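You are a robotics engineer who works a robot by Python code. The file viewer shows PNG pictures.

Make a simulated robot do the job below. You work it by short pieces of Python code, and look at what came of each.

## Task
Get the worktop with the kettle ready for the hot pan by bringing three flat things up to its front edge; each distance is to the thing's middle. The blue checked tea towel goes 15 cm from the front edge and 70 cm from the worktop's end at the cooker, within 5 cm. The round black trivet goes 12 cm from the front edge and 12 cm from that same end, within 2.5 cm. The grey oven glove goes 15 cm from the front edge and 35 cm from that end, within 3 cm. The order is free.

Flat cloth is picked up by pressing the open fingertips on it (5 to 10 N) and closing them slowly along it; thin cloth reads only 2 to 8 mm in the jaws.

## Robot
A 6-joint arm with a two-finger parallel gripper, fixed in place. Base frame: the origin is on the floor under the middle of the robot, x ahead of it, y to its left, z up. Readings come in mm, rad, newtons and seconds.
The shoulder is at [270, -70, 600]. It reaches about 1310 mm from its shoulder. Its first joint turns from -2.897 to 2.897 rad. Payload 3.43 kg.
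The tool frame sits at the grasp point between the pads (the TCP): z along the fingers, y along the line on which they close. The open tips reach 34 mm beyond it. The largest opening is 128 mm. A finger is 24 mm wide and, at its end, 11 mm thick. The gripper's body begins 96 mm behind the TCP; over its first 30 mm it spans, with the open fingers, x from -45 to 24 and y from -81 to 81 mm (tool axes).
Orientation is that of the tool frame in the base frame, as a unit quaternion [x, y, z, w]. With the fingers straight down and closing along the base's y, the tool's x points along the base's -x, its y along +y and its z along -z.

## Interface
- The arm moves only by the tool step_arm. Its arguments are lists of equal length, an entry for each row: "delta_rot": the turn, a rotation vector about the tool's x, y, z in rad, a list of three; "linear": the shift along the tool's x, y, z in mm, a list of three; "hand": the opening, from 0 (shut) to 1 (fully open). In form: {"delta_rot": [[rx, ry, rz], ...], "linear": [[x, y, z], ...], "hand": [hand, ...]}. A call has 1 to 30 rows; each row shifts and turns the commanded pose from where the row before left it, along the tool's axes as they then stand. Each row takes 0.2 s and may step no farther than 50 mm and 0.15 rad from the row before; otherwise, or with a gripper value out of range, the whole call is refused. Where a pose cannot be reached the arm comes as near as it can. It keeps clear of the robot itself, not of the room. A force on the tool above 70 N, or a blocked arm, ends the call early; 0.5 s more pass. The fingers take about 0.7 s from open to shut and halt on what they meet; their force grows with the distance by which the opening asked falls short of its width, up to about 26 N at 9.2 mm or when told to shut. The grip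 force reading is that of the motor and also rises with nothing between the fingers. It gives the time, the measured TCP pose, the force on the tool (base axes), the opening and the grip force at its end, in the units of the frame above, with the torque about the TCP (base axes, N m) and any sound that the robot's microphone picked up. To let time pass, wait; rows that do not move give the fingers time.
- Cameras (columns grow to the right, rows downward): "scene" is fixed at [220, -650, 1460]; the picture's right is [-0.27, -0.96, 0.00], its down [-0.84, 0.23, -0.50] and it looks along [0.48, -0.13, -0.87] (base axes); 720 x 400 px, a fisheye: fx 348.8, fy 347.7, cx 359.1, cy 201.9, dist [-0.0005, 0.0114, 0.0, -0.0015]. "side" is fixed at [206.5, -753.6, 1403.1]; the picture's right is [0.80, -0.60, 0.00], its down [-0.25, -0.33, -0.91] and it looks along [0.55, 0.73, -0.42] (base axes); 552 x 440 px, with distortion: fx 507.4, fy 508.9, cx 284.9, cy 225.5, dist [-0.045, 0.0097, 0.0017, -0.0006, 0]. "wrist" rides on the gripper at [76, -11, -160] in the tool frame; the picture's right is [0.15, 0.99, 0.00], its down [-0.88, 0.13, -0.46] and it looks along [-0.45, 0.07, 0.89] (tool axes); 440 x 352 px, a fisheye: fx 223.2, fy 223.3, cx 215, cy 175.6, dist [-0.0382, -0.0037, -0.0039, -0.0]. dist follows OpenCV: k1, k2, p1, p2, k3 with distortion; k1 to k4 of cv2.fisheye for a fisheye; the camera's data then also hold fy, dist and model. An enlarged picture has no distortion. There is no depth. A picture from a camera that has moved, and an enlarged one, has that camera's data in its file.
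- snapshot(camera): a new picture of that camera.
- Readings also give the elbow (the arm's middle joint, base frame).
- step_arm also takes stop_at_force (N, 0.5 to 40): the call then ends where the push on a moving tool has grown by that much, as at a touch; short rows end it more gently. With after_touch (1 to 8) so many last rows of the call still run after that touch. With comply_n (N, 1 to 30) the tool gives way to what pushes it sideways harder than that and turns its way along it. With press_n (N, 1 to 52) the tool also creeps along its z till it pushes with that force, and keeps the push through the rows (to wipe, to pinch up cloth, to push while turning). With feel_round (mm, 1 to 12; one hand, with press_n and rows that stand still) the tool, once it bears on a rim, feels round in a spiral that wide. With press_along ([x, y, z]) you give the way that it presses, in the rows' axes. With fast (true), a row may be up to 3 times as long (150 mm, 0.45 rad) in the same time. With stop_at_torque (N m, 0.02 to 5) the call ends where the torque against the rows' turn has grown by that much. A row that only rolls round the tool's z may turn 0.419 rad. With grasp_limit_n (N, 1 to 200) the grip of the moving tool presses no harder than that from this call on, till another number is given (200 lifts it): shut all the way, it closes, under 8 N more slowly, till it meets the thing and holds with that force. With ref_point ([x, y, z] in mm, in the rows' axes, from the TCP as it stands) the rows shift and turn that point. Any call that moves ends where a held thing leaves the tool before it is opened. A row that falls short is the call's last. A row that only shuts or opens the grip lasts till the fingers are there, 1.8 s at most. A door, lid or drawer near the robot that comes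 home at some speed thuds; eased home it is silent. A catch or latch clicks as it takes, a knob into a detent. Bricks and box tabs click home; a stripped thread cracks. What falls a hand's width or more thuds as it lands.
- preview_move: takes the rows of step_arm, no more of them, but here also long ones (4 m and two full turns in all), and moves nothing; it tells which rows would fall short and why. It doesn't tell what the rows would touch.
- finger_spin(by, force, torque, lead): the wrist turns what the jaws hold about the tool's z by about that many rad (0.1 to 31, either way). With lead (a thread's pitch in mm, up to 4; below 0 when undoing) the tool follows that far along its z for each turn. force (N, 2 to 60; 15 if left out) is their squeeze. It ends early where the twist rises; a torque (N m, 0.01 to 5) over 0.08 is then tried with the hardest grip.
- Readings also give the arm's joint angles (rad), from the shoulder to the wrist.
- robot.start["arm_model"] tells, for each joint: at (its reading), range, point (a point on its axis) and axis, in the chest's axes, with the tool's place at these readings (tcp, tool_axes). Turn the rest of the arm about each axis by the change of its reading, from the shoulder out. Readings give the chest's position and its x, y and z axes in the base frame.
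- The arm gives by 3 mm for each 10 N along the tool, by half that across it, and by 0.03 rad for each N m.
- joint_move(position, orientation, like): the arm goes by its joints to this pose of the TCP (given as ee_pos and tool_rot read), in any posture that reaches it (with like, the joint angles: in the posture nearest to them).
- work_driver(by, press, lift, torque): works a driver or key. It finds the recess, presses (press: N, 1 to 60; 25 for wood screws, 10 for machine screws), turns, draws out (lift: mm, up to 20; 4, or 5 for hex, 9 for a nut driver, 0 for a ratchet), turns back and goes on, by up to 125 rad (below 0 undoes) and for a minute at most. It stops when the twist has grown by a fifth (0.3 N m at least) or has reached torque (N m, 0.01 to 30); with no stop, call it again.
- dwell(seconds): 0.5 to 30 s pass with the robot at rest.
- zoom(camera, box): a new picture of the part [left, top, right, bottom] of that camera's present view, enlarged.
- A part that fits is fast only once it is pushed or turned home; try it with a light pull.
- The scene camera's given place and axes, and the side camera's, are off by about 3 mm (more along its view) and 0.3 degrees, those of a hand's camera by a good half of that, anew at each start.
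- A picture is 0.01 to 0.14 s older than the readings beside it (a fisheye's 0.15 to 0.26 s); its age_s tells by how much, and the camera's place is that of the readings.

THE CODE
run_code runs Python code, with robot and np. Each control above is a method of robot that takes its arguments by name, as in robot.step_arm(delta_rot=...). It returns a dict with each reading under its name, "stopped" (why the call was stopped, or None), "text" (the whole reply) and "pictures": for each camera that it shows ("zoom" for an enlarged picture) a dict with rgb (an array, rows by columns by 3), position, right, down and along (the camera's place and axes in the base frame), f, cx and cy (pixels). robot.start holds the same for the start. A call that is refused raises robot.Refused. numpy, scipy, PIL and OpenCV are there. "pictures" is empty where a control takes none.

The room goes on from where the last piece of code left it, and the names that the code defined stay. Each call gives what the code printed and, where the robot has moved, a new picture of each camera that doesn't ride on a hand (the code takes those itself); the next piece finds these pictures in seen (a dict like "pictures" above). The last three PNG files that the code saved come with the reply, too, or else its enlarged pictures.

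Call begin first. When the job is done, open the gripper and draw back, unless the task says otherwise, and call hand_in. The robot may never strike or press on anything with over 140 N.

Request:
begin()

```text
The code runs in /workdir/runs/start0.
t: 0.0
ee_pos: [479.0, 320.4, 1163.5]
tool_rot: [0.001, 1.0, -0.001, -0.001]
contact_force: [-0.6, 0.0, -0.6]
wrist_torque: [0.0, 0.02, 0.05]
finger_gap: 128.0
gripper_force: 0.0
joint angles: [-1.084, -0.049, 0.0, 1.194, 0.0, 1.997, 1.084]
elbow: [278.1, -53.5, 1172.8]
chest position: [271.1, -0.5, 598.8]
chest axes: [[1.0, -0.0002, -0.0013], [0.0002, 1.0, -0.0001], [0.0013, 0.0001, 1.0]]
at 0 s; pictures: scene, side
```

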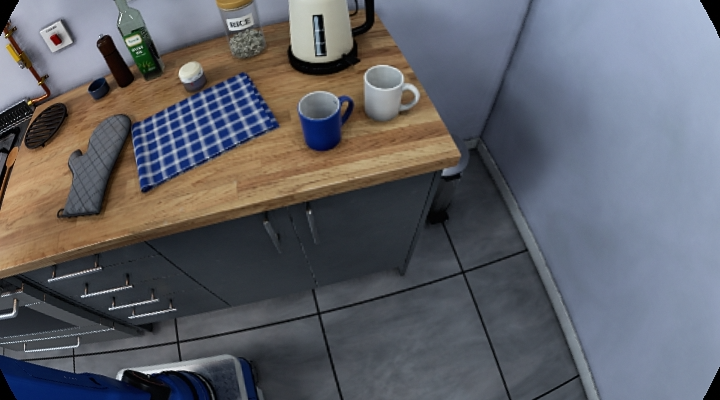

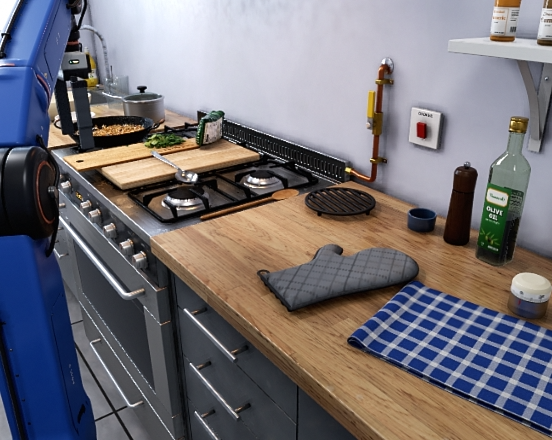

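```python
import pprint
s=robot.start
for k,v in s.items():
    if k=='pictures':
        for c,p in v.items():
            print(c,{a:b for a,b in p.items() if a!='rgb'})
    else: print(k,v)
r=robot.snapshot(camera='wrist')
print(r['text'])
from PIL import Image
for c,p in r['pictures'].items():
    print(c,{a:b for a,b in p.items() if a!='rgb'})
    Image.fromarray(p['rgb']).resize((880,704),Image.LANCZOS).save('w.png')
Image.fromarray(s['pictures']['scene']['rgb']).resize((1440,800),Image.LANCZOS).save('sc.png')
Image.fromarray(s['pictures']['side']['rgb']).resize((1104,880),Image.LANCZOS).save('si.png')
```

```text
stopped None
text t: 0.0
ee_pos: [479.0, 320.4, 1163.5]
tool_rot: [0.001, 1.0, -0.001, -0.001]
contact_force: [-0.6, 0.0, -0.6]
wrist_torque: [0.0, 0.02, 0.05]
finger_gap: 128.0
gripper_force: 0.0
joint angles: [-1.084, -0.049, 0.0, 1.194, 0.0, 1.997, 1.084]
elbow: [278.1, -53.5, 1172.8]
chest position: [271.1, -0.5, 598.8]
chest axes: [[1.0, -0.0002, -0.0013], [0.0002, 1.0, -0.0001], [0.0013, 0.0001, 1.0]]
t 0.0
ee_pos [479.0, 320.4, 1163.5]
tool_rot [0.001, 1.0, -0.001, -0.001]
contact_force [-0.6, 0.0, -0.6]
wrist_torque [0.0, 0.02, 0.05]
finger_gap 128.0
gripper_force 0.0
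joint angles [-1.084, -0.049, 0.0, 1.194, 0.0, 1.997, 1.084]
elbow [278.1, -53.5, 1172.8]
chest position [271.1, -0.5, 598.8]
chest axes [[1.0, -0.0002, -0.0013], [0.0002, 1.0, -0.0001], [0.0013, 0.0001, 1.0]]
scene {'position': array([ 220., -650., 1460.]), 'right': array([-0.2689, -0.9632,  0.    ]), 'down': array([-0.8361,  0.2334, -0.4964]), 'along': array([ 0.4782, -0.1335, -0.8681]), 'f': 348.8, 'cx': 359.1, 'cy': 201.9, 'fy': 347.7, 'dist': array([-0.0005,  0.0114,  0.    , -0.0015]), 'model': 'fisheye', 'age_s': 0.22}
wrist {'position': array([ 402.8,  309.1, 1322.6]), 'right': array([-1.465e-01,  9.892e-01, -6.000e-04]), 'down': array([0.8802, 0.1306, 0.4563]), 'along': array([ 0.4515,  0.0663, -0.8898]), 'f': 223.2, 'cx': 215.0, 'cy': 175.6, 'fy': 223.3, 'dist': array([-0.0382, -0.0037, -0.0039, -0.    ]), 'model': 'fisheye', 'age_s': 0.226}
side {'position': array([ 206.5, -753.6, 1403.1]), 'right': array([ 0.7999, -0.6001,  0.    ]), 'down': array([-0.2509, -0.3344, -0.9084]), 'along': array([ 0.5452,  0.7267, -0.418 ]), 'f': 507.4, 'cx': 284.9, 'cy': 225.5, 'fy': 508.9, 'dist': array([-0.045 ,  0.0097,  0.0017, -0.0006,  0.    ]), 'model': 'radial', 'age_s': 0.071}
arm_model {'at': [-1.08315, -0.04904, 0.0, 1.19328, -0.00035, 1.99718, 1.08333], 'range': [[-2.86234, 2.86234], [-1.46608, 2.05949], [0.0, 0.0], [0.03491, 2.56563], [-2.86234, 2.86234], [-2.00713, 2.00713], [-3.00197, 3.00197]], 'point': [[-0.5, -70.0, -163.5], [-0.8, -70.0, 1.5], [-4.9, -77.5, 173.1], [6.4, -55.2, 575.5], [64.1, 53.9, 681.0], [205.3, 320.5, 818.4], [205.5, 320.5, 748.4]], 'axis': [[0.0013, 0.0001, -1.0], [-0.8835, 0.4685, -0.0011], [0.0, 0.0, 0.0], [-0.8835, 0.4685, -0.0011], [0.426, 0.8043, 0.4144], [-0.8834, 0.4686, -0.0014], [0.0016, 0.0001, -1.0]], 'slides': [False, False, False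, False, False, False, False], 'tcp': [205.7, 320.5, 567.4], 'tool_axes': [[-1.0, 0.0002, -0.0016], [0.0002, 1.0, 0.0001], [0.0016, 0.0001, -1.0]]}
taken
wrist {'position': array([ 402.8,  309.1, 1322.6]), 'right': array([-1.465e-01,  9.892e-01, -6.000e-04]), 'down': array([0.8802, 0.1306, 0.4563]), 'along': array([ 0.4515,  0.0663, -0.8898]), 'f': 223.2, 'cx': 215.0, 'cy': 175.6, 'fy': 223.3, 'dist': array([-0.0382, -0.0037, -0.0039, -0.    ]), 'model': 'fisheye', 'age_s': 0.226}
at 0 s; pictures: w.png, sc.png, si.png
```

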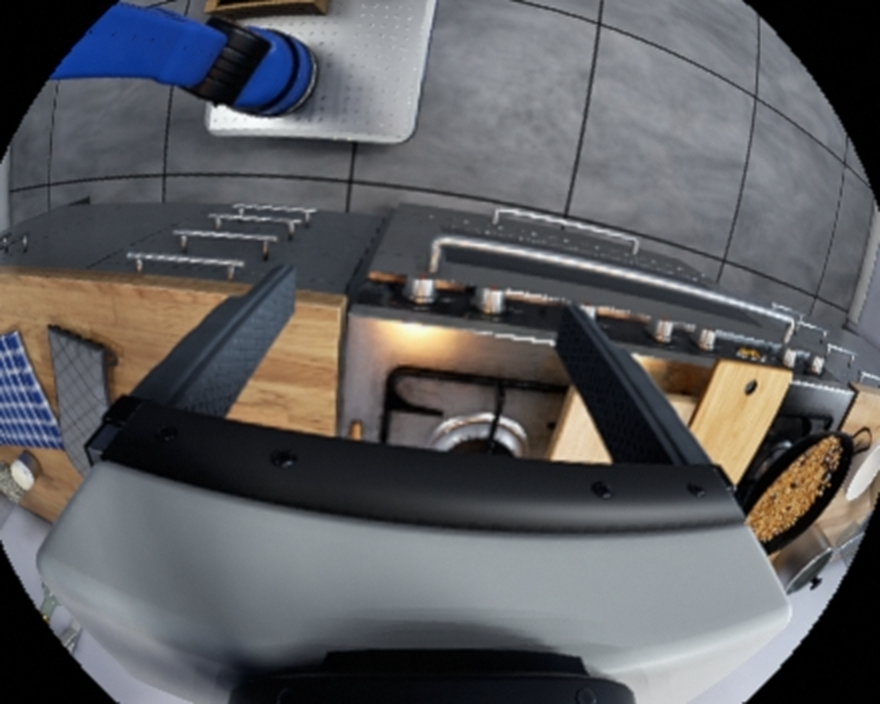

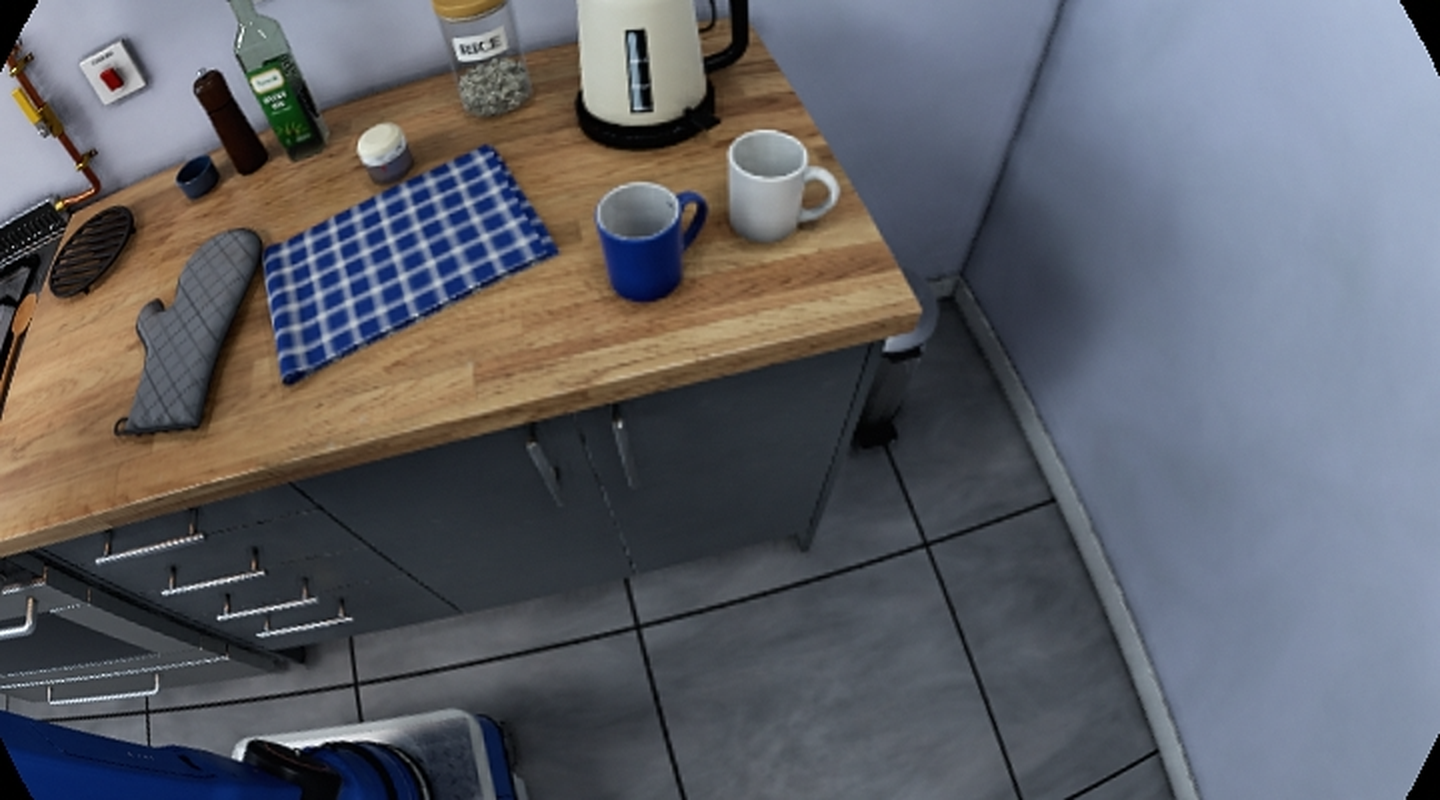

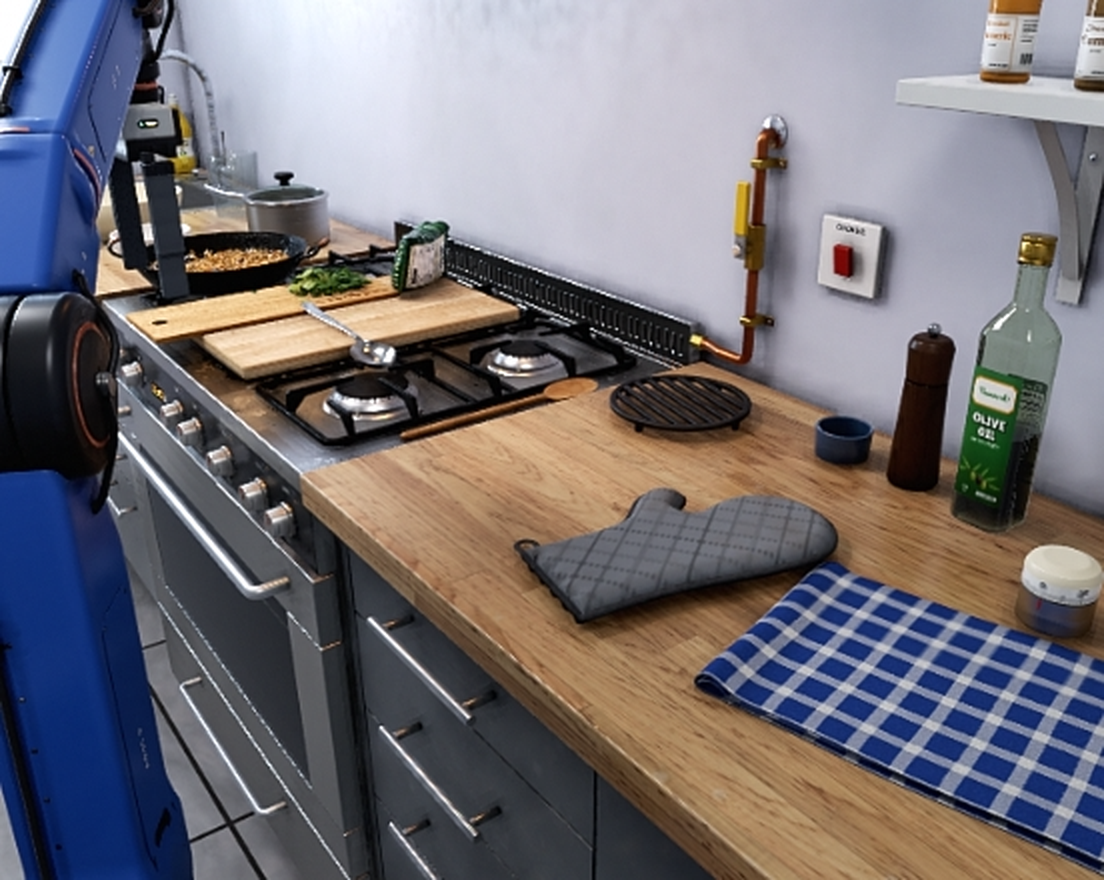

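```python
import cv2
from scipy.spatial.transform import Rotation as Rot
from PIL import Image, ImageDraw
def KD(p):
    K=np.array([[p['f'],0,p['cx']],[0,p.get('fy',p['f']),p['cy']],[0,0,1.]])
    return K,np.array(p.get('dist',[0,0,0,0,0]),float),p.get('model','none')
def Rc(p):
    R=np.array([p['right'],p['down'],p['along']],float).T
    U,_,V=np.linalg.svd(R); return U@V
def ray(p,uv):
    K,D,m=KD(p); uv=np.array(uv,float).reshape(-1,1,2)
    if m=='fisheye': n=cv2.fisheye.undistortPoints(uv,K,D.reshape(4,1))
    else: n=cv2.undistortPoints(uv,K,D)
    n=n.reshape(-1,2); d=np.c_[n,np.ones(len(n))]@Rc(p).T
    return d/np.linalg.norm(d,axis=1)[:,None]
def onz(p,uv,z):
    d=ray(p,uv); o=np.array(p['position'],float)
    return o+d*((z-o[2])/d[:,2])[:,None]
def proj(p,X):
    K,D,m=KD(p); Xc=(np.array(X,float).reshape(-1,3)-p['position'])@Rc(p)
    if m=='fisheye':
        r=np.hypot(Xc[:,0],Xc[:,1]); th=np.arctan2(r,Xc[:,2])
        td=th*(1+D[0]*th**2+D[1]*th**4+D[2]*th**6+D[3]*th**8)
        s=td/np.maximum(r,1e-9)
        return np.c_[K[0,0]*Xc[:,0]*s+K[0,2],K[1,1]*Xc[:,1]*s+K[1,2]]
    u,_=cv2.projectPoints(Xc.reshape(-1,1,3),np.zeros(3),np.zeros(3),K,D); return u.reshape(-1,2)
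def tri(obs):
    A=np.zeros((3,3));b=np.zeros(3);L=[]
    for p,uv in obs:
        d=ray(p,uv)[0];o=np.array(p['position'],float);M=np.eye(3)-np.outer(d,d);A+=M;b+=M@o;L.append((M,o))
    X=np.linalg.solve(A,b); return X,[round(float(np.linalg.norm(M@(X-o))),1) for M,o in L]
def ortho(p,z,x0=400,x1=1200,y0=-1000,y1=300,res=1.0):
    xs=np.arange(x1,x0,-res);ys=np.arange(y1,y0,-res)
    Y,X=np.meshgrid(ys,xs)
    uv=proj(p,np.c_[X.ravel(),Y.ravel(),np.full(X.size,z)]).astype(np.float32)
    return cv2.remap(p['rgb'],uv[:,0].reshape(X.shape),uv[:,1].reshape(X.shape),cv2.INTER_CUBIC)
def grid(im,x0,x1,y0,y1,res,step=100):
    I=Image.fromarray(im);d=ImageDraw.Draw(I,'RGBA')
    for x in np.arange(np.ceil(x0/step)*step,x1,step):
        v=(x1-x)/res;d.line([0,v,I.width,v],fill=(255,255,0,90));d.text((2,v),str(int(x)),fill=(255,0,0))
    for y in np.arange(np.ceil(y0/step)*step,y1,step):
        u=(y1-y)/res;d.line([u,0,u,I.height],fill=(255,255,0,90));d.text((u+2,2),str(int(y)),fill=(255,0,0))
    return I
P0=robot.start['pictures'];sc=P0['scene'];si=P0['side']
print(tri([(sc,(287/2,384/2)),(si,(696/2,685/2))]))
print(tri([(sc,(197/2,430/2)),(si,(579/2,622/2))]))
print(tri([(sc,(264/2,250/2)),(si,(830/2,562/2))]))
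print(tri([(sc,(116/2,429/2)),(si,(517/2,545/2))]))
z1=robot.zoom(camera='side',box=[250,150,430,290])
z2=robot.zoom(camera='side',box=[240,210,460,385])
z3=robot.zoom(camera='scene',box=[0,60,300,230])
for z in (z1,z2,z3): print({a:b for a,b in z['pictures']['zoom'].items() if a!='rgb'},z['pictures']['zoom']['rgb'].shape)
```

```text
(array([ 675.5939481 , -294.67616111,  902.30113918]), [0.3, 0.3])
(array([ 650.72801978, -172.19197053,  904.01330939]), [1.7, 1.7])
(array([ 917.92218559, -226.07370904,  893.52952906]), [0.9, 0.9])
(array([684.9922785 , -31.24635573, 904.59415077]), [1.1, 1.1])
{'position': array([ 206.5, -753.6, 1403.1]), 'right': array([ 0.7999, -0.6001,  0.    ]), 'down': array([-0.2509, -0.3344, -0.9084]), 'along': array([ 0.5452,  0.7267, -0.418 ]), 'f': 1548.0, 'cx': 106.6, 'cy': 238.5, 'age_s': 0.071} (443, 552, 3)
{'position': array([ 206.5, -753.6, 1403.1]), 'right': array([ 0.7999, -0.6001,  0.    ]), 'down': array([-0.2509, -0.3344, -0.9084]), 'along': array([ 0.5452,  0.7267, -0.418 ]), 'f': 1262.9, 'cx': 112.0, 'cy': 41.3, 'age_s': 0.071} (443, 552, 3)
{'position': array([ 220., -650., 1460.]), 'right': array([-0.2689, -0.9632,  0.    ]), 'down': array([-0.8361,  0.2334, -0.4964]), 'along': array([ 0.4782, -0.1335, -0.8681]), 'f': 442.7, 'cx': 795.8, 'cy': 489.2, 'age_s': 0.22} (720, 720, 3)
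at 0 s; pictures: 003_zoom.png, 004_zoom.png, 005_zoom.png
```

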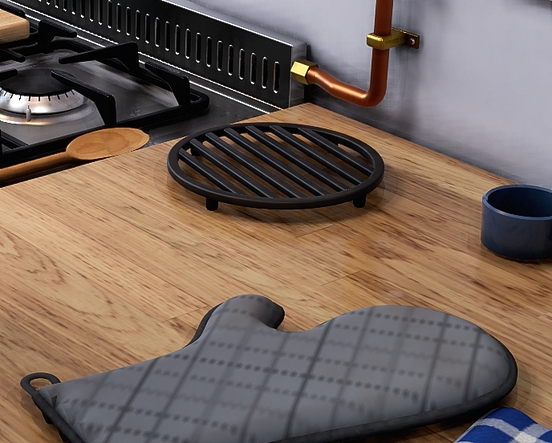

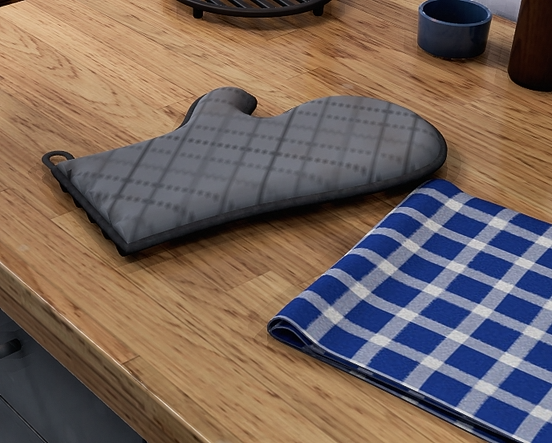

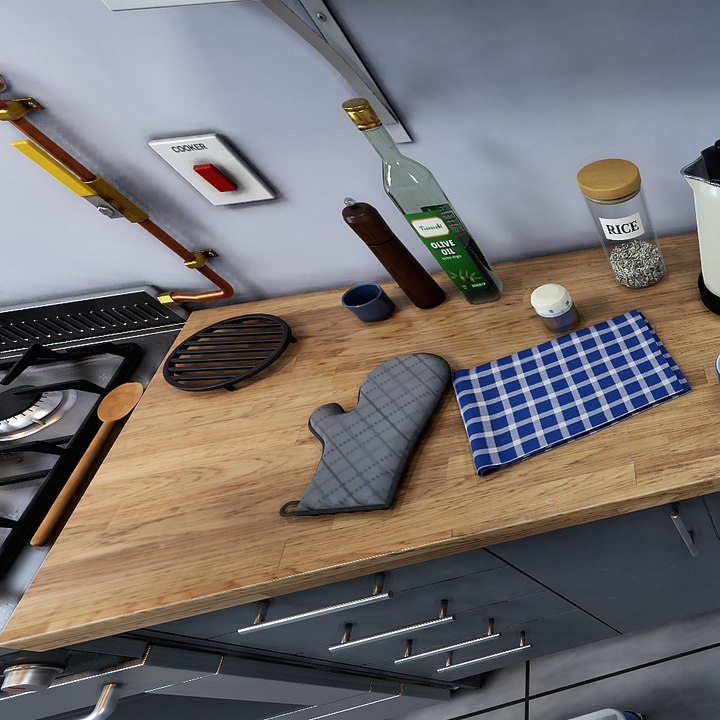

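```python
Z=900
b=(450,1250,-1050,350)
grid(ortho(sc,Z,*b,1.2),*b,1.2).save('o1.png')
grid(ortho(si,Z,*b,1.2),*b,1.2).save('o2.png')
zs=z3['pictures']['zoom']
grid(ortho(zs,Z,*b,1.2),*b,1.2).save('o3.png')
```

```text
at 0 s; pictures: o1.png, o2.png, o3.png
```

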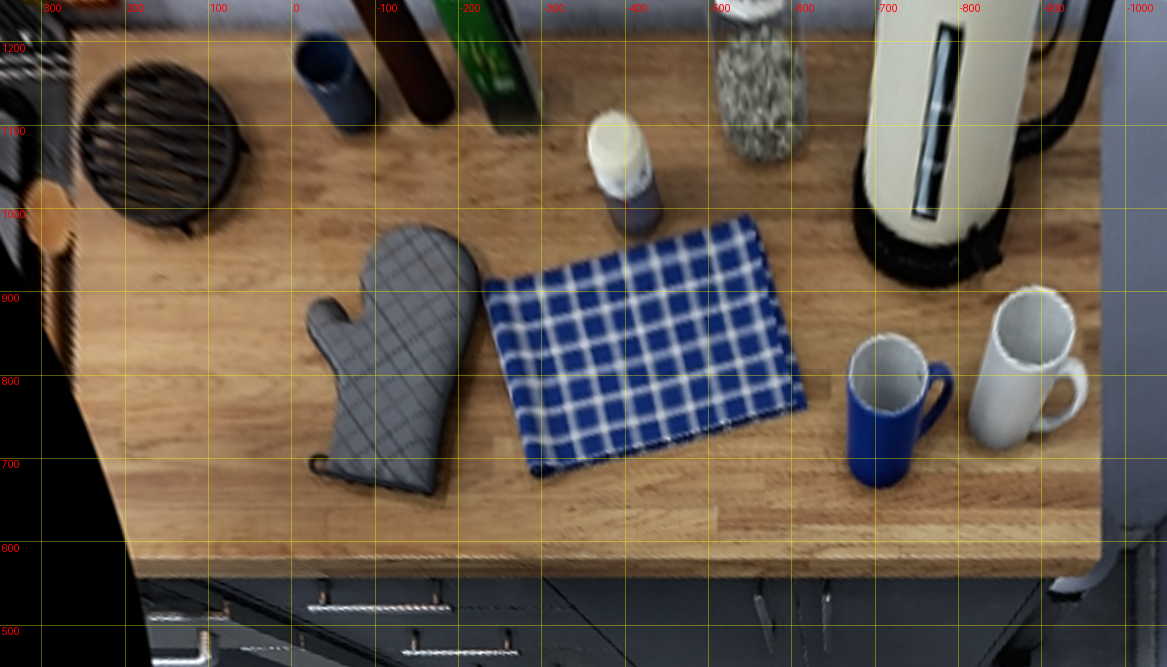

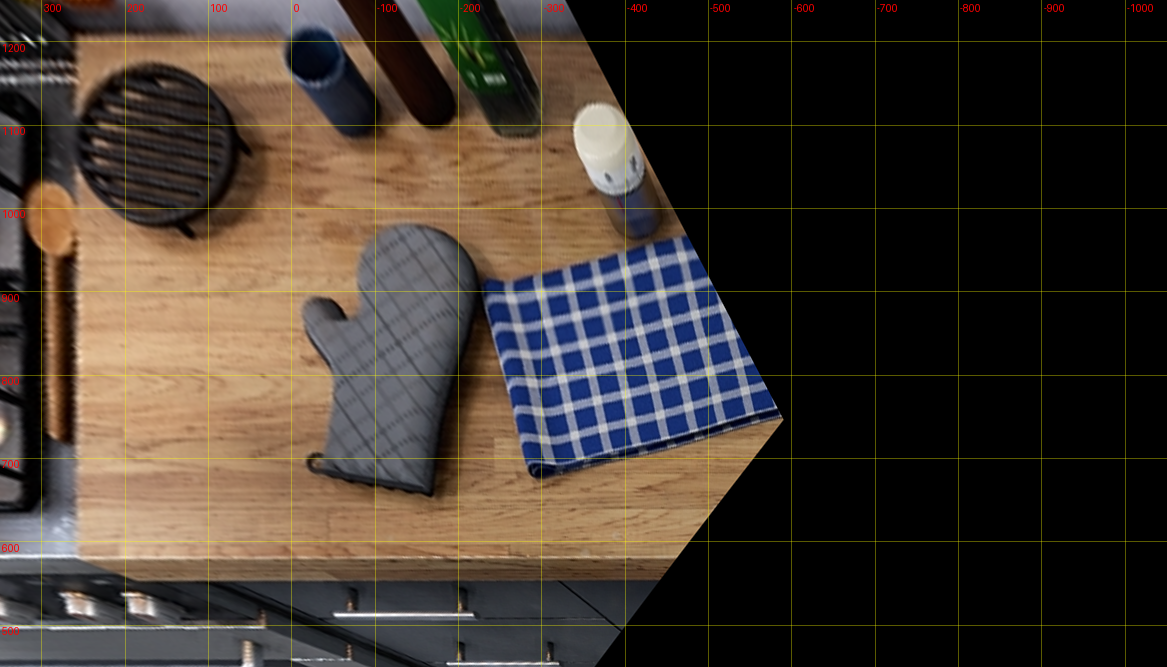

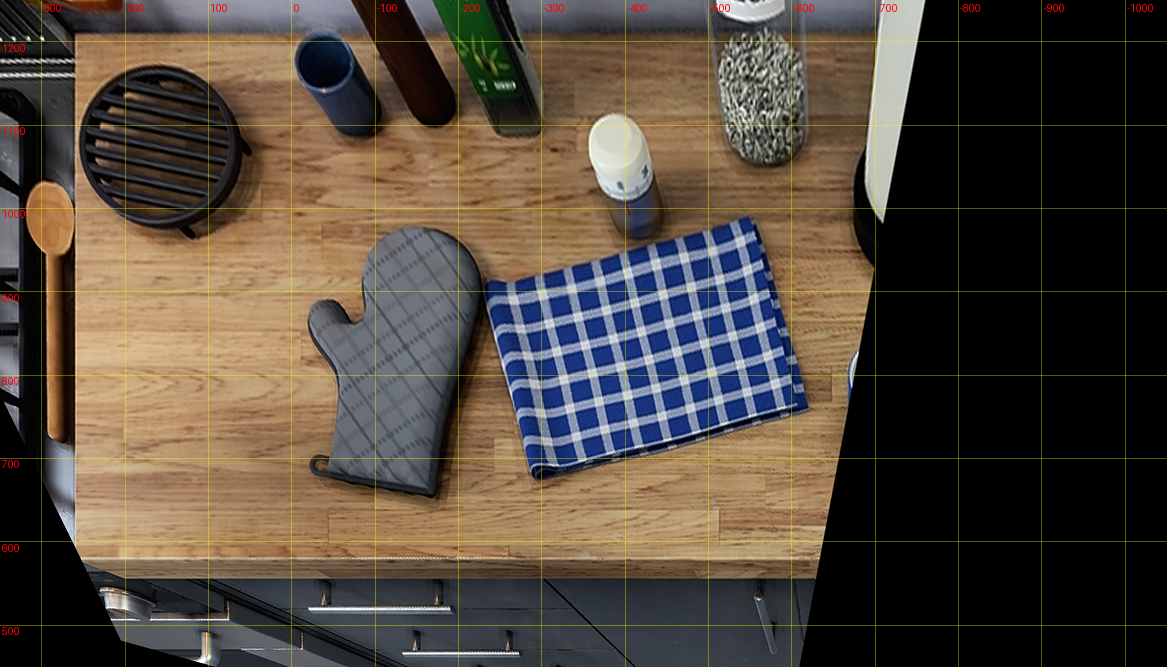

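```python
print('shelf',tri([(si,(897/2,103/2)),(zs,(110,9))]))
print('bottle cap',tri([(si,(1037/2,238/2)),(zs,(356,104))]))
print('corner',tri([(si,(302/2,476/2)),(zs,(-2,640))]))
ST={'r':robot.start}
def cur():
    r=ST['r']; return np.array(r['ee_pos'],float),Rot.from_quat(r['tool_rot'])
def brief(r):
    print({k:r.get(k) for k in ('t','ee_pos','tool_rot','contact_force','wrist_torque','finger_gap','gripper_force','elbow','stopped')})
def Rdown(yaw=0,pitch=0):
    # yaw about base z (deg); pitch>0 leans fingertips toward +x (before yaw)
    return Rot.from_euler('z',yaw,degrees=True)*Rot.from_euler('y',-pitch,degrees=True)*Rot.from_quat([0,1,0,0])
HAND=[1.0]
def rows(p0,R0,p1,R1,step=30,rstep=0.1,n=None):
    rv=(R0.inv()*R1).as_rotvec()
    if n is None: n=int(max(1,np.ceil(np.linalg.norm(p1-p0)/step),np.ceil(np.linalg.norm(rv)/rstep)))
    L=[];D=[];R=R0
    for i in range(n):
        L.append(R.inv().apply((p1-p0)/n).tolist());D.append((rv/n).tolist());R=R*Rot.from_rotvec(rv/n)
    return L,D
def go(p,R=None,hand=None,step=30,rstep=0.1,preview=False,quiet=False,**kw):
    p0,R0=cur(); R=R0 if R is None else R
    if hand is not None and not preview: HAND[0]=hand
    L,D=rows(p0,R0,np.array(p,float),R,step,rstep)
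    if preview:
        r=robot.preview_move(delta_rot=D,linear=L,hand=[HAND[0]]*len(L));print(r['text']);return r
    for i in range(0,len(L),30):
        r=robot.step_arm(delta_rot=D[i:i+30],linear=L[i:i+30],hand=[HAND[0]]*len(L[i:i+30]),**kw);ST['r']=r
        if r['stopped']: break
    if not quiet: brief(r)
    return r
def wrist(name=None,scale=2):
    robot.dwell(seconds=0.5)
    p=robot.snapshot(camera='wrist')['pictures']['wrist']
    if name: Image.fromarray(p['rgb']).resize((440*scale,352*scale),Image.LANCZOS).save(name)
    return p
go([720,140,1100],Rdown(),preview=True)
```

```text
shelf (array([1076.99841484, -123.71773848, 1302.6868507 ]), [0.6, 0.6])
bottle cap (array([1102.63762559, -277.14414687, 1197.01381318]), [1.8, 1.8])
corner (array([599.50312263, 295.34061185, 876.83286446]), [1.5, 1.5])
every row is in reach
at 0 s; pictures: scene, side
```

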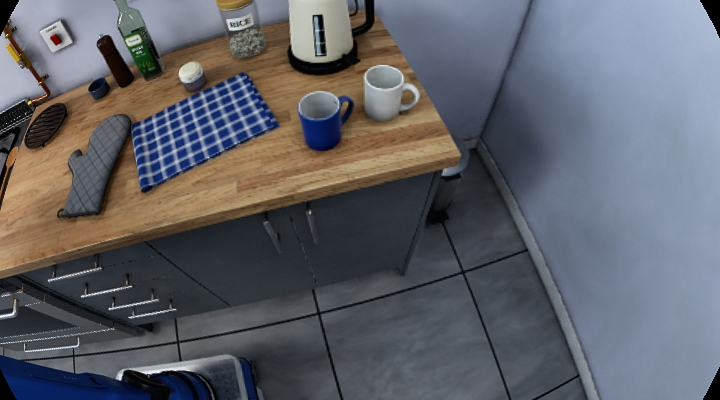

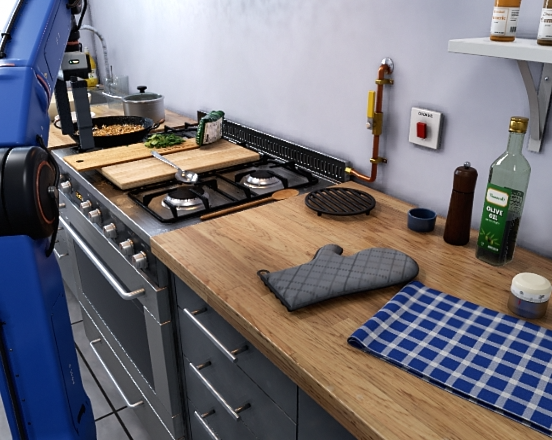

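```python
go([720,140,1080],Rdown())
w1=wrist('w1.png')
b=(450,950,-250,400)
grid(ortho(w1,900,*b,0.7),*b,0.7,50).save('o1.png')
```

```text
{'t': 3.5, 'ee_pos': [718.6, 140.2, 1084.9], 'tool_rot': [0.0, 1.0, 0.002, 0.0], 'contact_force': [0.3, -0.3, 0.4], 'wrist_torque': [0.02, 0.03, -0.08], 'finger_gap': 128.0, 'gripper_force': 0.1, 'elbow': [299.5, -54.6, 1171.1], 'stopped': None}
at 4 s; pictures: scene, side, w1.png, o1.png
```

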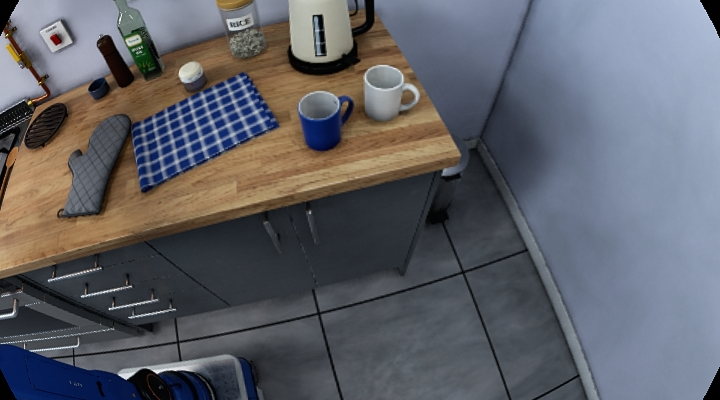

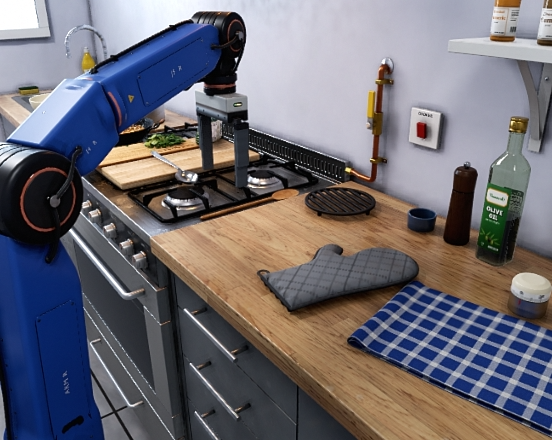

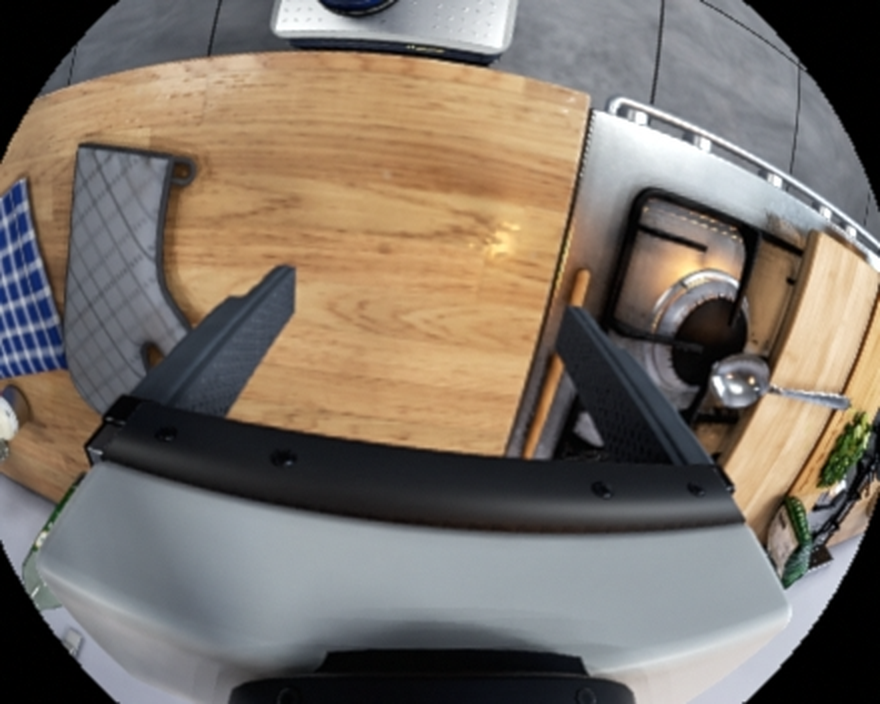

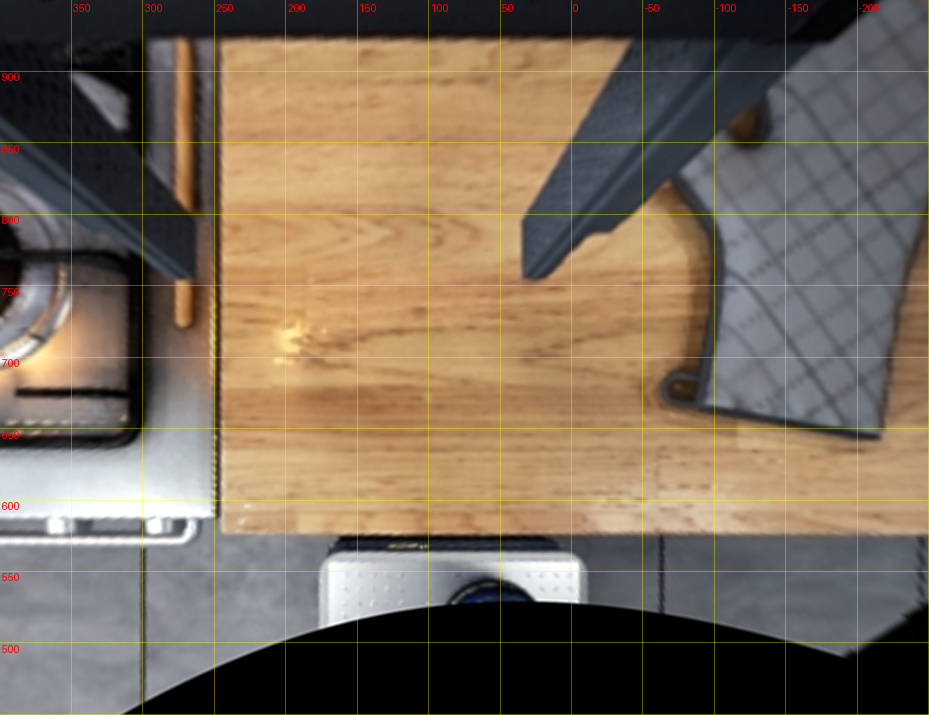

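```python
def settle(s=0.5,quiet=True):
    r=robot.dwell(seconds=s);ST['r']=r
    if not quiet: brief(r)
    return r
def wrist(name=None,scale=2):
    settle()
    p=robot.snapshot(camera='wrist')['pictures']['wrist']
    if name: Image.fromarray(p['rgb']).resize((440*scale,352*scale),Image.LANCZOS).save(name)
    return p
settle(quiet=False); print(w1['position'])
go([720,120,975],Rdown()); settle(quiet=False)
w2=wrist('w2.png')
go([720,120,930],Rdown(),step=2,stop_at_force=4)
settle(quiet=False)
```

```text
{'t': 4.5, 'ee_pos': [718.5, 140.3, 1084.9], 'tool_rot': [0.0, 1.0, 0.002, 0.0], 'contact_force': [0.2, 0.3, 0.7], 'wrist_torque': [0.02, -0.05, -0.01], 'finger_gap': 128.0, 'gripper_force': 0.0, 'elbow': [299.5, -54.6, 1171.1], 'stopped': None}
[ 643.4  129.  1242.6]
{'t': 5.6, 'ee_pos': [719.7, 120.4, 970.8], 'tool_rot': [-0.001, 1.0, 0.002, -0.001], 'contact_force': [-0.3, -0.2, 0.2], 'wrist_torque': [0.0, -0.01, -0.03], 'finger_gap': 128.0, 'gripper_force': 0.1, 'elbow': [269.1, -70.2, 1174.4], 'stopped': None}
{'t': 6.1, 'ee_pos': [719.7, 120.5, 971.3], 'tool_rot': [0.0, 1.0, 0.002, 0.0], 'contact_force': [-0.5, 0.3, 0.2], 'wrist_torque': [0.02, -0.02, -0.01], 'finger_gap': 128.0, 'gripper_force': 0.1, 'elbow': [269.1, -70.2, 1174.4], 'stopped': None}
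{'t': 10.4, 'ee_pos': [720.1, 120.3, 944.3], 'tool_rot': [0.0, 1.0, -0.003, -0.002], 'contact_force': [-0.6, 0.4, 0.0], 'wrist_torque': [-0.03, 0.0, -0.02], 'finger_gap': 128.0, 'gripper_force': 0.0, 'elbow': [269.1, -70.2, 1174.4], 'stopped': "stopped in row 16: the force on the tool changed by as much as was asked; the commanded pose now lies on the row's line, as far along as the tool got"}
{'t': 10.9, 'ee_pos': [720.1, 120.3, 944.4], 'tool_rot': [0.0, 1.0, -0.003, -0.002], 'contact_force': [0.9, -0.3, -0.2], 'wrist_torque': [0.0, -0.01, 0.02], 'finger_gap': 128.0, 'gripper_force': 0.0, 'elbow': [269.1, -70.2, 1174.4], 'stopped': None}
at 11 s; pictures: scene, side, w2.png
```

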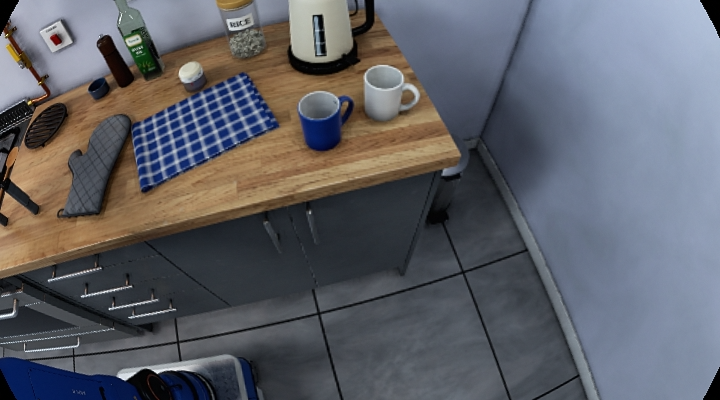

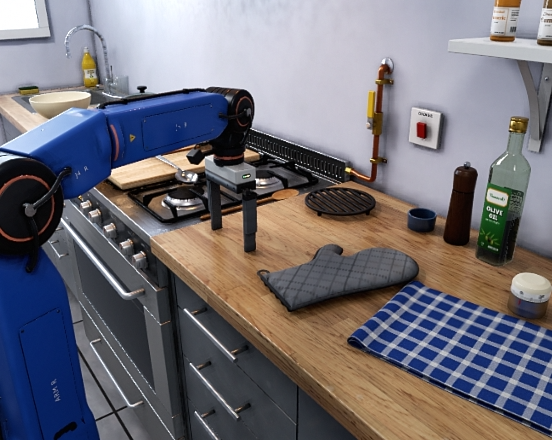

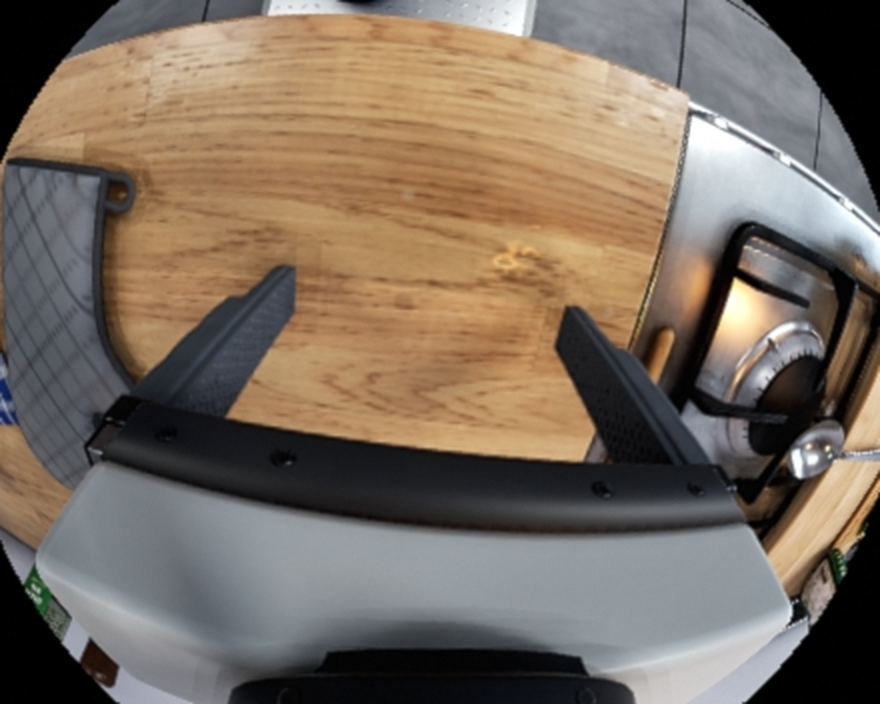

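```python
Z=910
go([720,120,1060],Rdown());settle()
go([1020,120,1060],Rdown());settle(quiet=False)
w3=wrist('w3.png')
b=(520,820,-100,350)
a=np.vstack([np.array(grid(ortho(w,Z,*b,0.6),*b,0.6,50)) for w in (w1,w2)])
Image.fromarray(a).save('o1.png')
b=(900,1220,-50,330)
grid(ortho(w3,Z+20,*b,0.4),*b,0.4,50).save('o2.png')
```

```text
{'t': 12.2, 'ee_pos': [719.3, 118.8, 1060.4], 'tool_rot': [-0.001, 1.0, 0.001, 0.002], 'contact_force': [-0.1, -1.1, -0.6], 'wrist_torque': [-0.02, 0.02, -0.03], 'finger_gap': 128.0, 'gripper_force': 0.1, 'elbow': [285.4, -62.3, 1175.5], 'stopped': None}
{'t': 15.3, 'ee_pos': [1011.7, 121.5, 1059.3], 'tool_rot': [-0.001, 1.0, 0.001, 0.002], 'contact_force': [0.0, -0.5, 0.0], 'wrist_torque': [-0.01, 0.0, -0.01], 'finger_gap': 128.0, 'gripper_force': 0.0, 'elbow': [603.5, 18.2, 1063.3], 'stopped': None}
{'t': 15.8, 'ee_pos': [1011.7, 121.6, 1059.3], 'tool_rot': [-0.001, 1.0, 0.0, 0.002], 'contact_force': [-0.5, -0.4, -0.5], 'wrist_torque': [-0.03, 0.04, 0.03], 'finger_gap': 128.0, 'gripper_force': 0.0, 'elbow': [603.5, 18.2, 1063.3], 'stopped': None}
at 16 s; pictures: scene, side, w3.png, o1.png, o2.png
```

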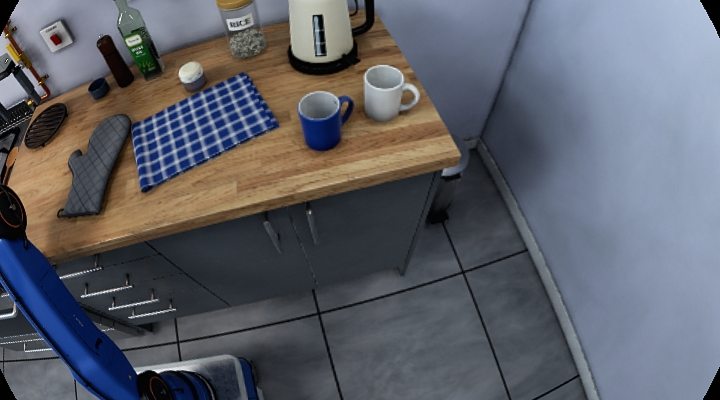

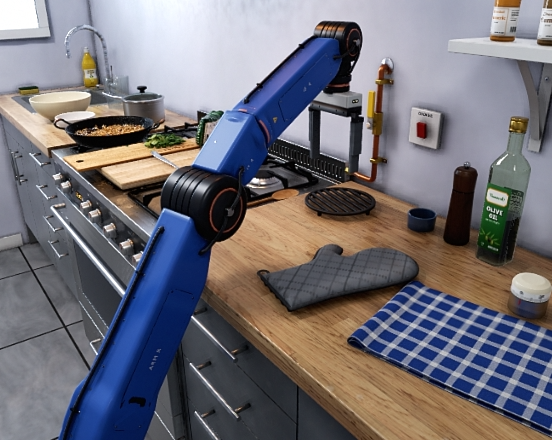

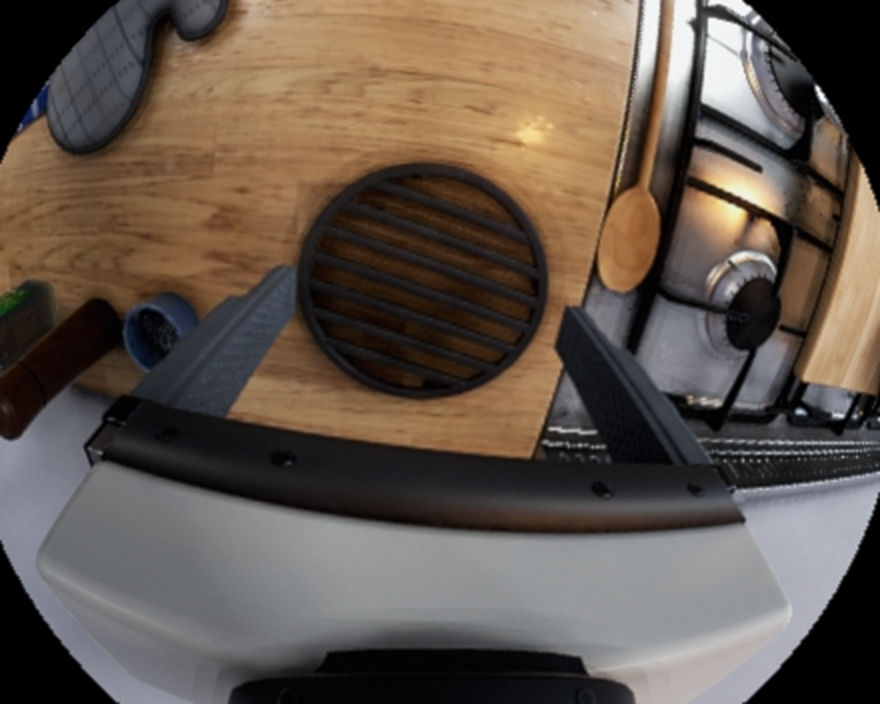

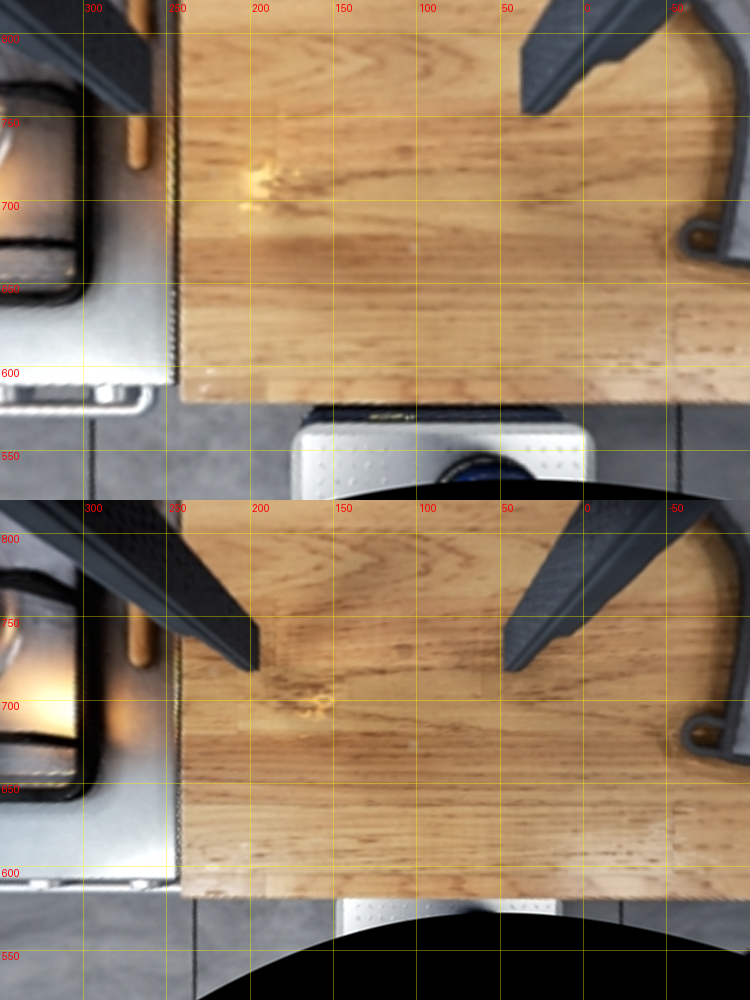

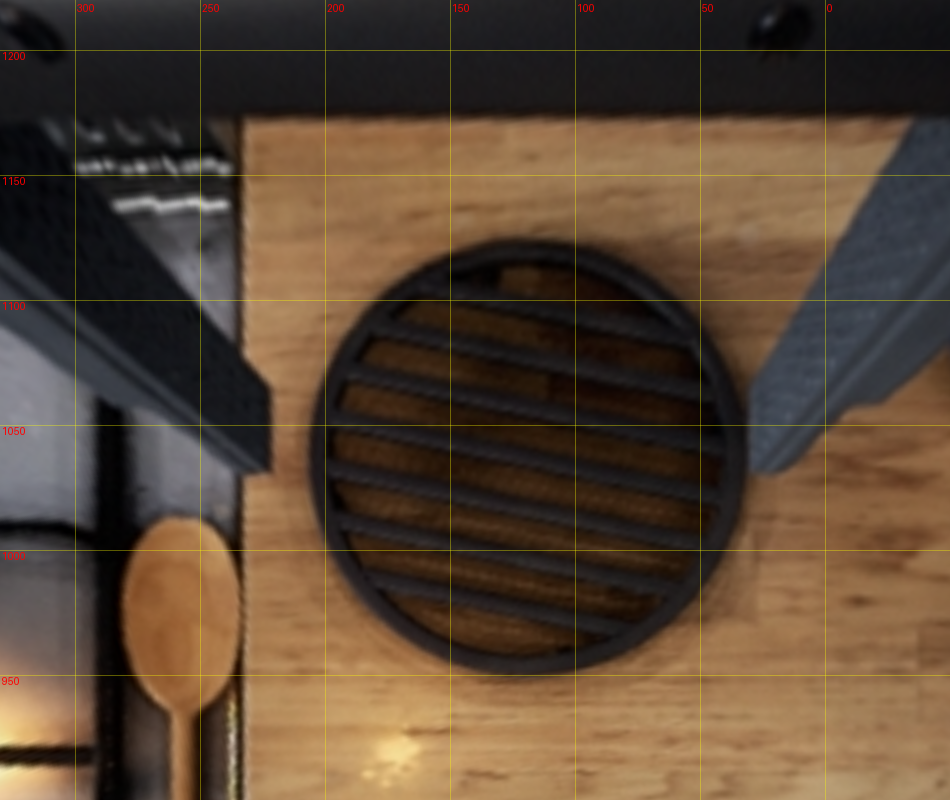

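```python
print(ST['r']['joint angles'])
def elbow_for(p,R):
    w=np.array(p,float)-R.apply([0,0,251]); s=np.array([270,-70,600.]);v=w-s
    r=np.hypot(v[0],v[1]);d=np.linalg.norm(v);c=(575**2+d*d-489.6**2)/(2*575*d)
    if c>1: return None,None
    a=np.arctan2(v[2],r)+np.arccos(c)
    e=s+575*np.array([np.cos(a)*v[0]/r,np.cos(a)*v[1]/r,np.sin(a)])
    u=(e-s)[[0,2]];u/=np.linalg.norm(u)
    return e.round(),round(309*u[1]-310*u[0])
print(elbow_for(*cur()))
for p in ([1020,120,1060],[960,120,1030],[1037,118,950],[1037,118,1000],[955,135,950]): print(p,elbow_for(p,Rdown()))
go([960,120,1030],Rdown());settle(quiet=False);print(ST['r']['joint angles'])
w4=wrist('w4.png')
z=robot.zoom(camera='wrist',box=[120,80,310,240])['pictures']['zoom'];z4=z
Image.fromarray(z['rgb']).save('z4.png')
```

```text
[-0.253, 0.56, 0.0, 0.562, -0.002, 2.012, 0.253]
(array([ 603.,   16., 1061.]), 69)
[1020, 120, 1060] (array([ 620.,   19., 1048.]), 52)
[960, 120, 1030] (array([ 516.,   -2., 1115.]), 145)
[1037, 118, 950] (array([ 576.,    5., 1081.]), 94)
[1037, 118, 1000] (array([ 597.,   10., 1066.]), 75)
[955, 135, 950] (array([ 491.,   -4., 1127.]), 165)
{'t': 17.1, 'ee_pos': [960.7, 119.4, 1028.9], 'tool_rot': [-0.001, 1.0, 0.0, 0.002], 'contact_force': [-0.6, 0.1, 0.3], 'wrist_torque': [0.02, -0.01, -0.02], 'finger_gap': 128.0, 'gripper_force': 0.0, 'elbow': [511.4, -2.8, 1114.4], 'stopped': None}
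{'t': 17.6, 'ee_pos': [960.5, 118.9, 1028.9], 'tool_rot': [-0.001, 1.0, 0.0, 0.002], 'contact_force': [0.1, 0.0, 0.0], 'wrist_torque': [0.01, 0.0, 0.02], 'finger_gap': 128.0, 'gripper_force': 0.0, 'elbow': [511.4, -2.8, 1114.4], 'stopped': None}
[-0.269, 0.374, 0.0, 0.941, -0.002, 1.819, 0.269]
at 18 s; pictures: scene, side, w4.png, z4.png
```

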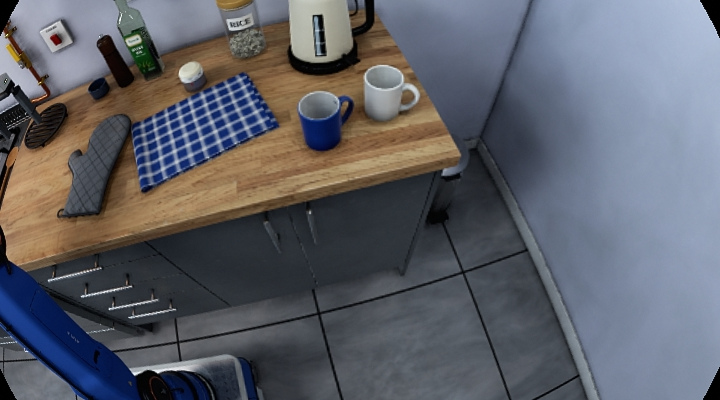

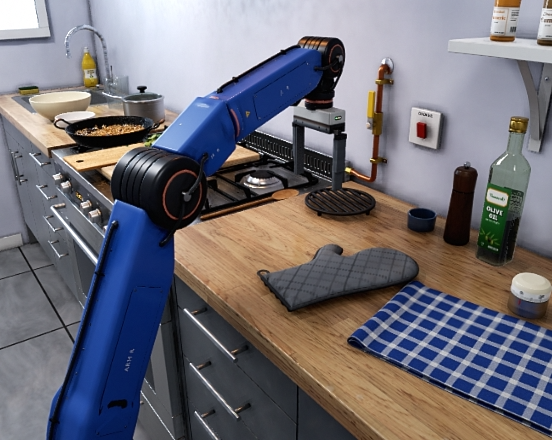

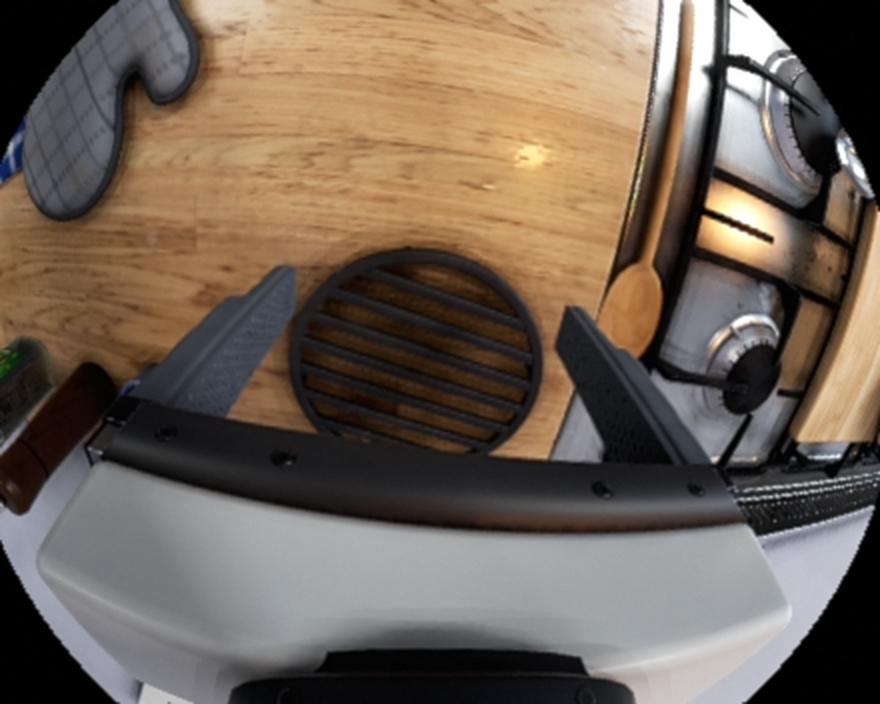

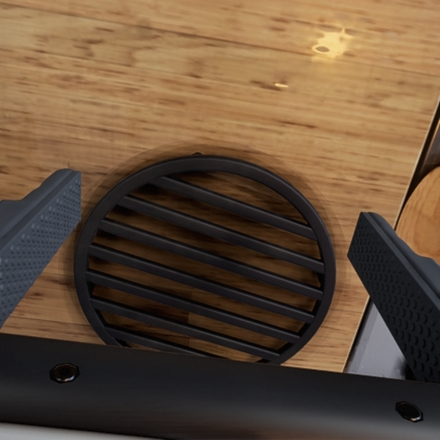

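```python
zz1=z1['pictures']['zoom']
c3=proj(w3,[1037,118.5,930])[0]
print(tri([(w3,c3),(zz1,(276,160))]))
b=(930,1140,10,230)
ims=[]
for zt in (928,934):
    ims.append(np.hstack([np.array(grid(np.clip((ortho(p,zt,*b,0.5)/255.)**0.6*255,0,255).astype(np.uint8),*b,0.5,50)) for p in (w3,z4,zz1)]))
Image.fromarray(np.vstack(ims)).save('o1.png')
z=robot.zoom(camera='side',box=[295,160,387,234])['pictures']['zoom']
Image.fromarray(np.clip((z['rgb']/255.)**0.6*255,0,255).astype(np.uint8)).resize((1104,886),Image.LANCZOS).save('z.png')
```

```text
(array([1038.38098555,  119.12589308,  924.2205016 ]), [0.8, 0.8])
at 18 s; pictures: o1.png, z.png
```

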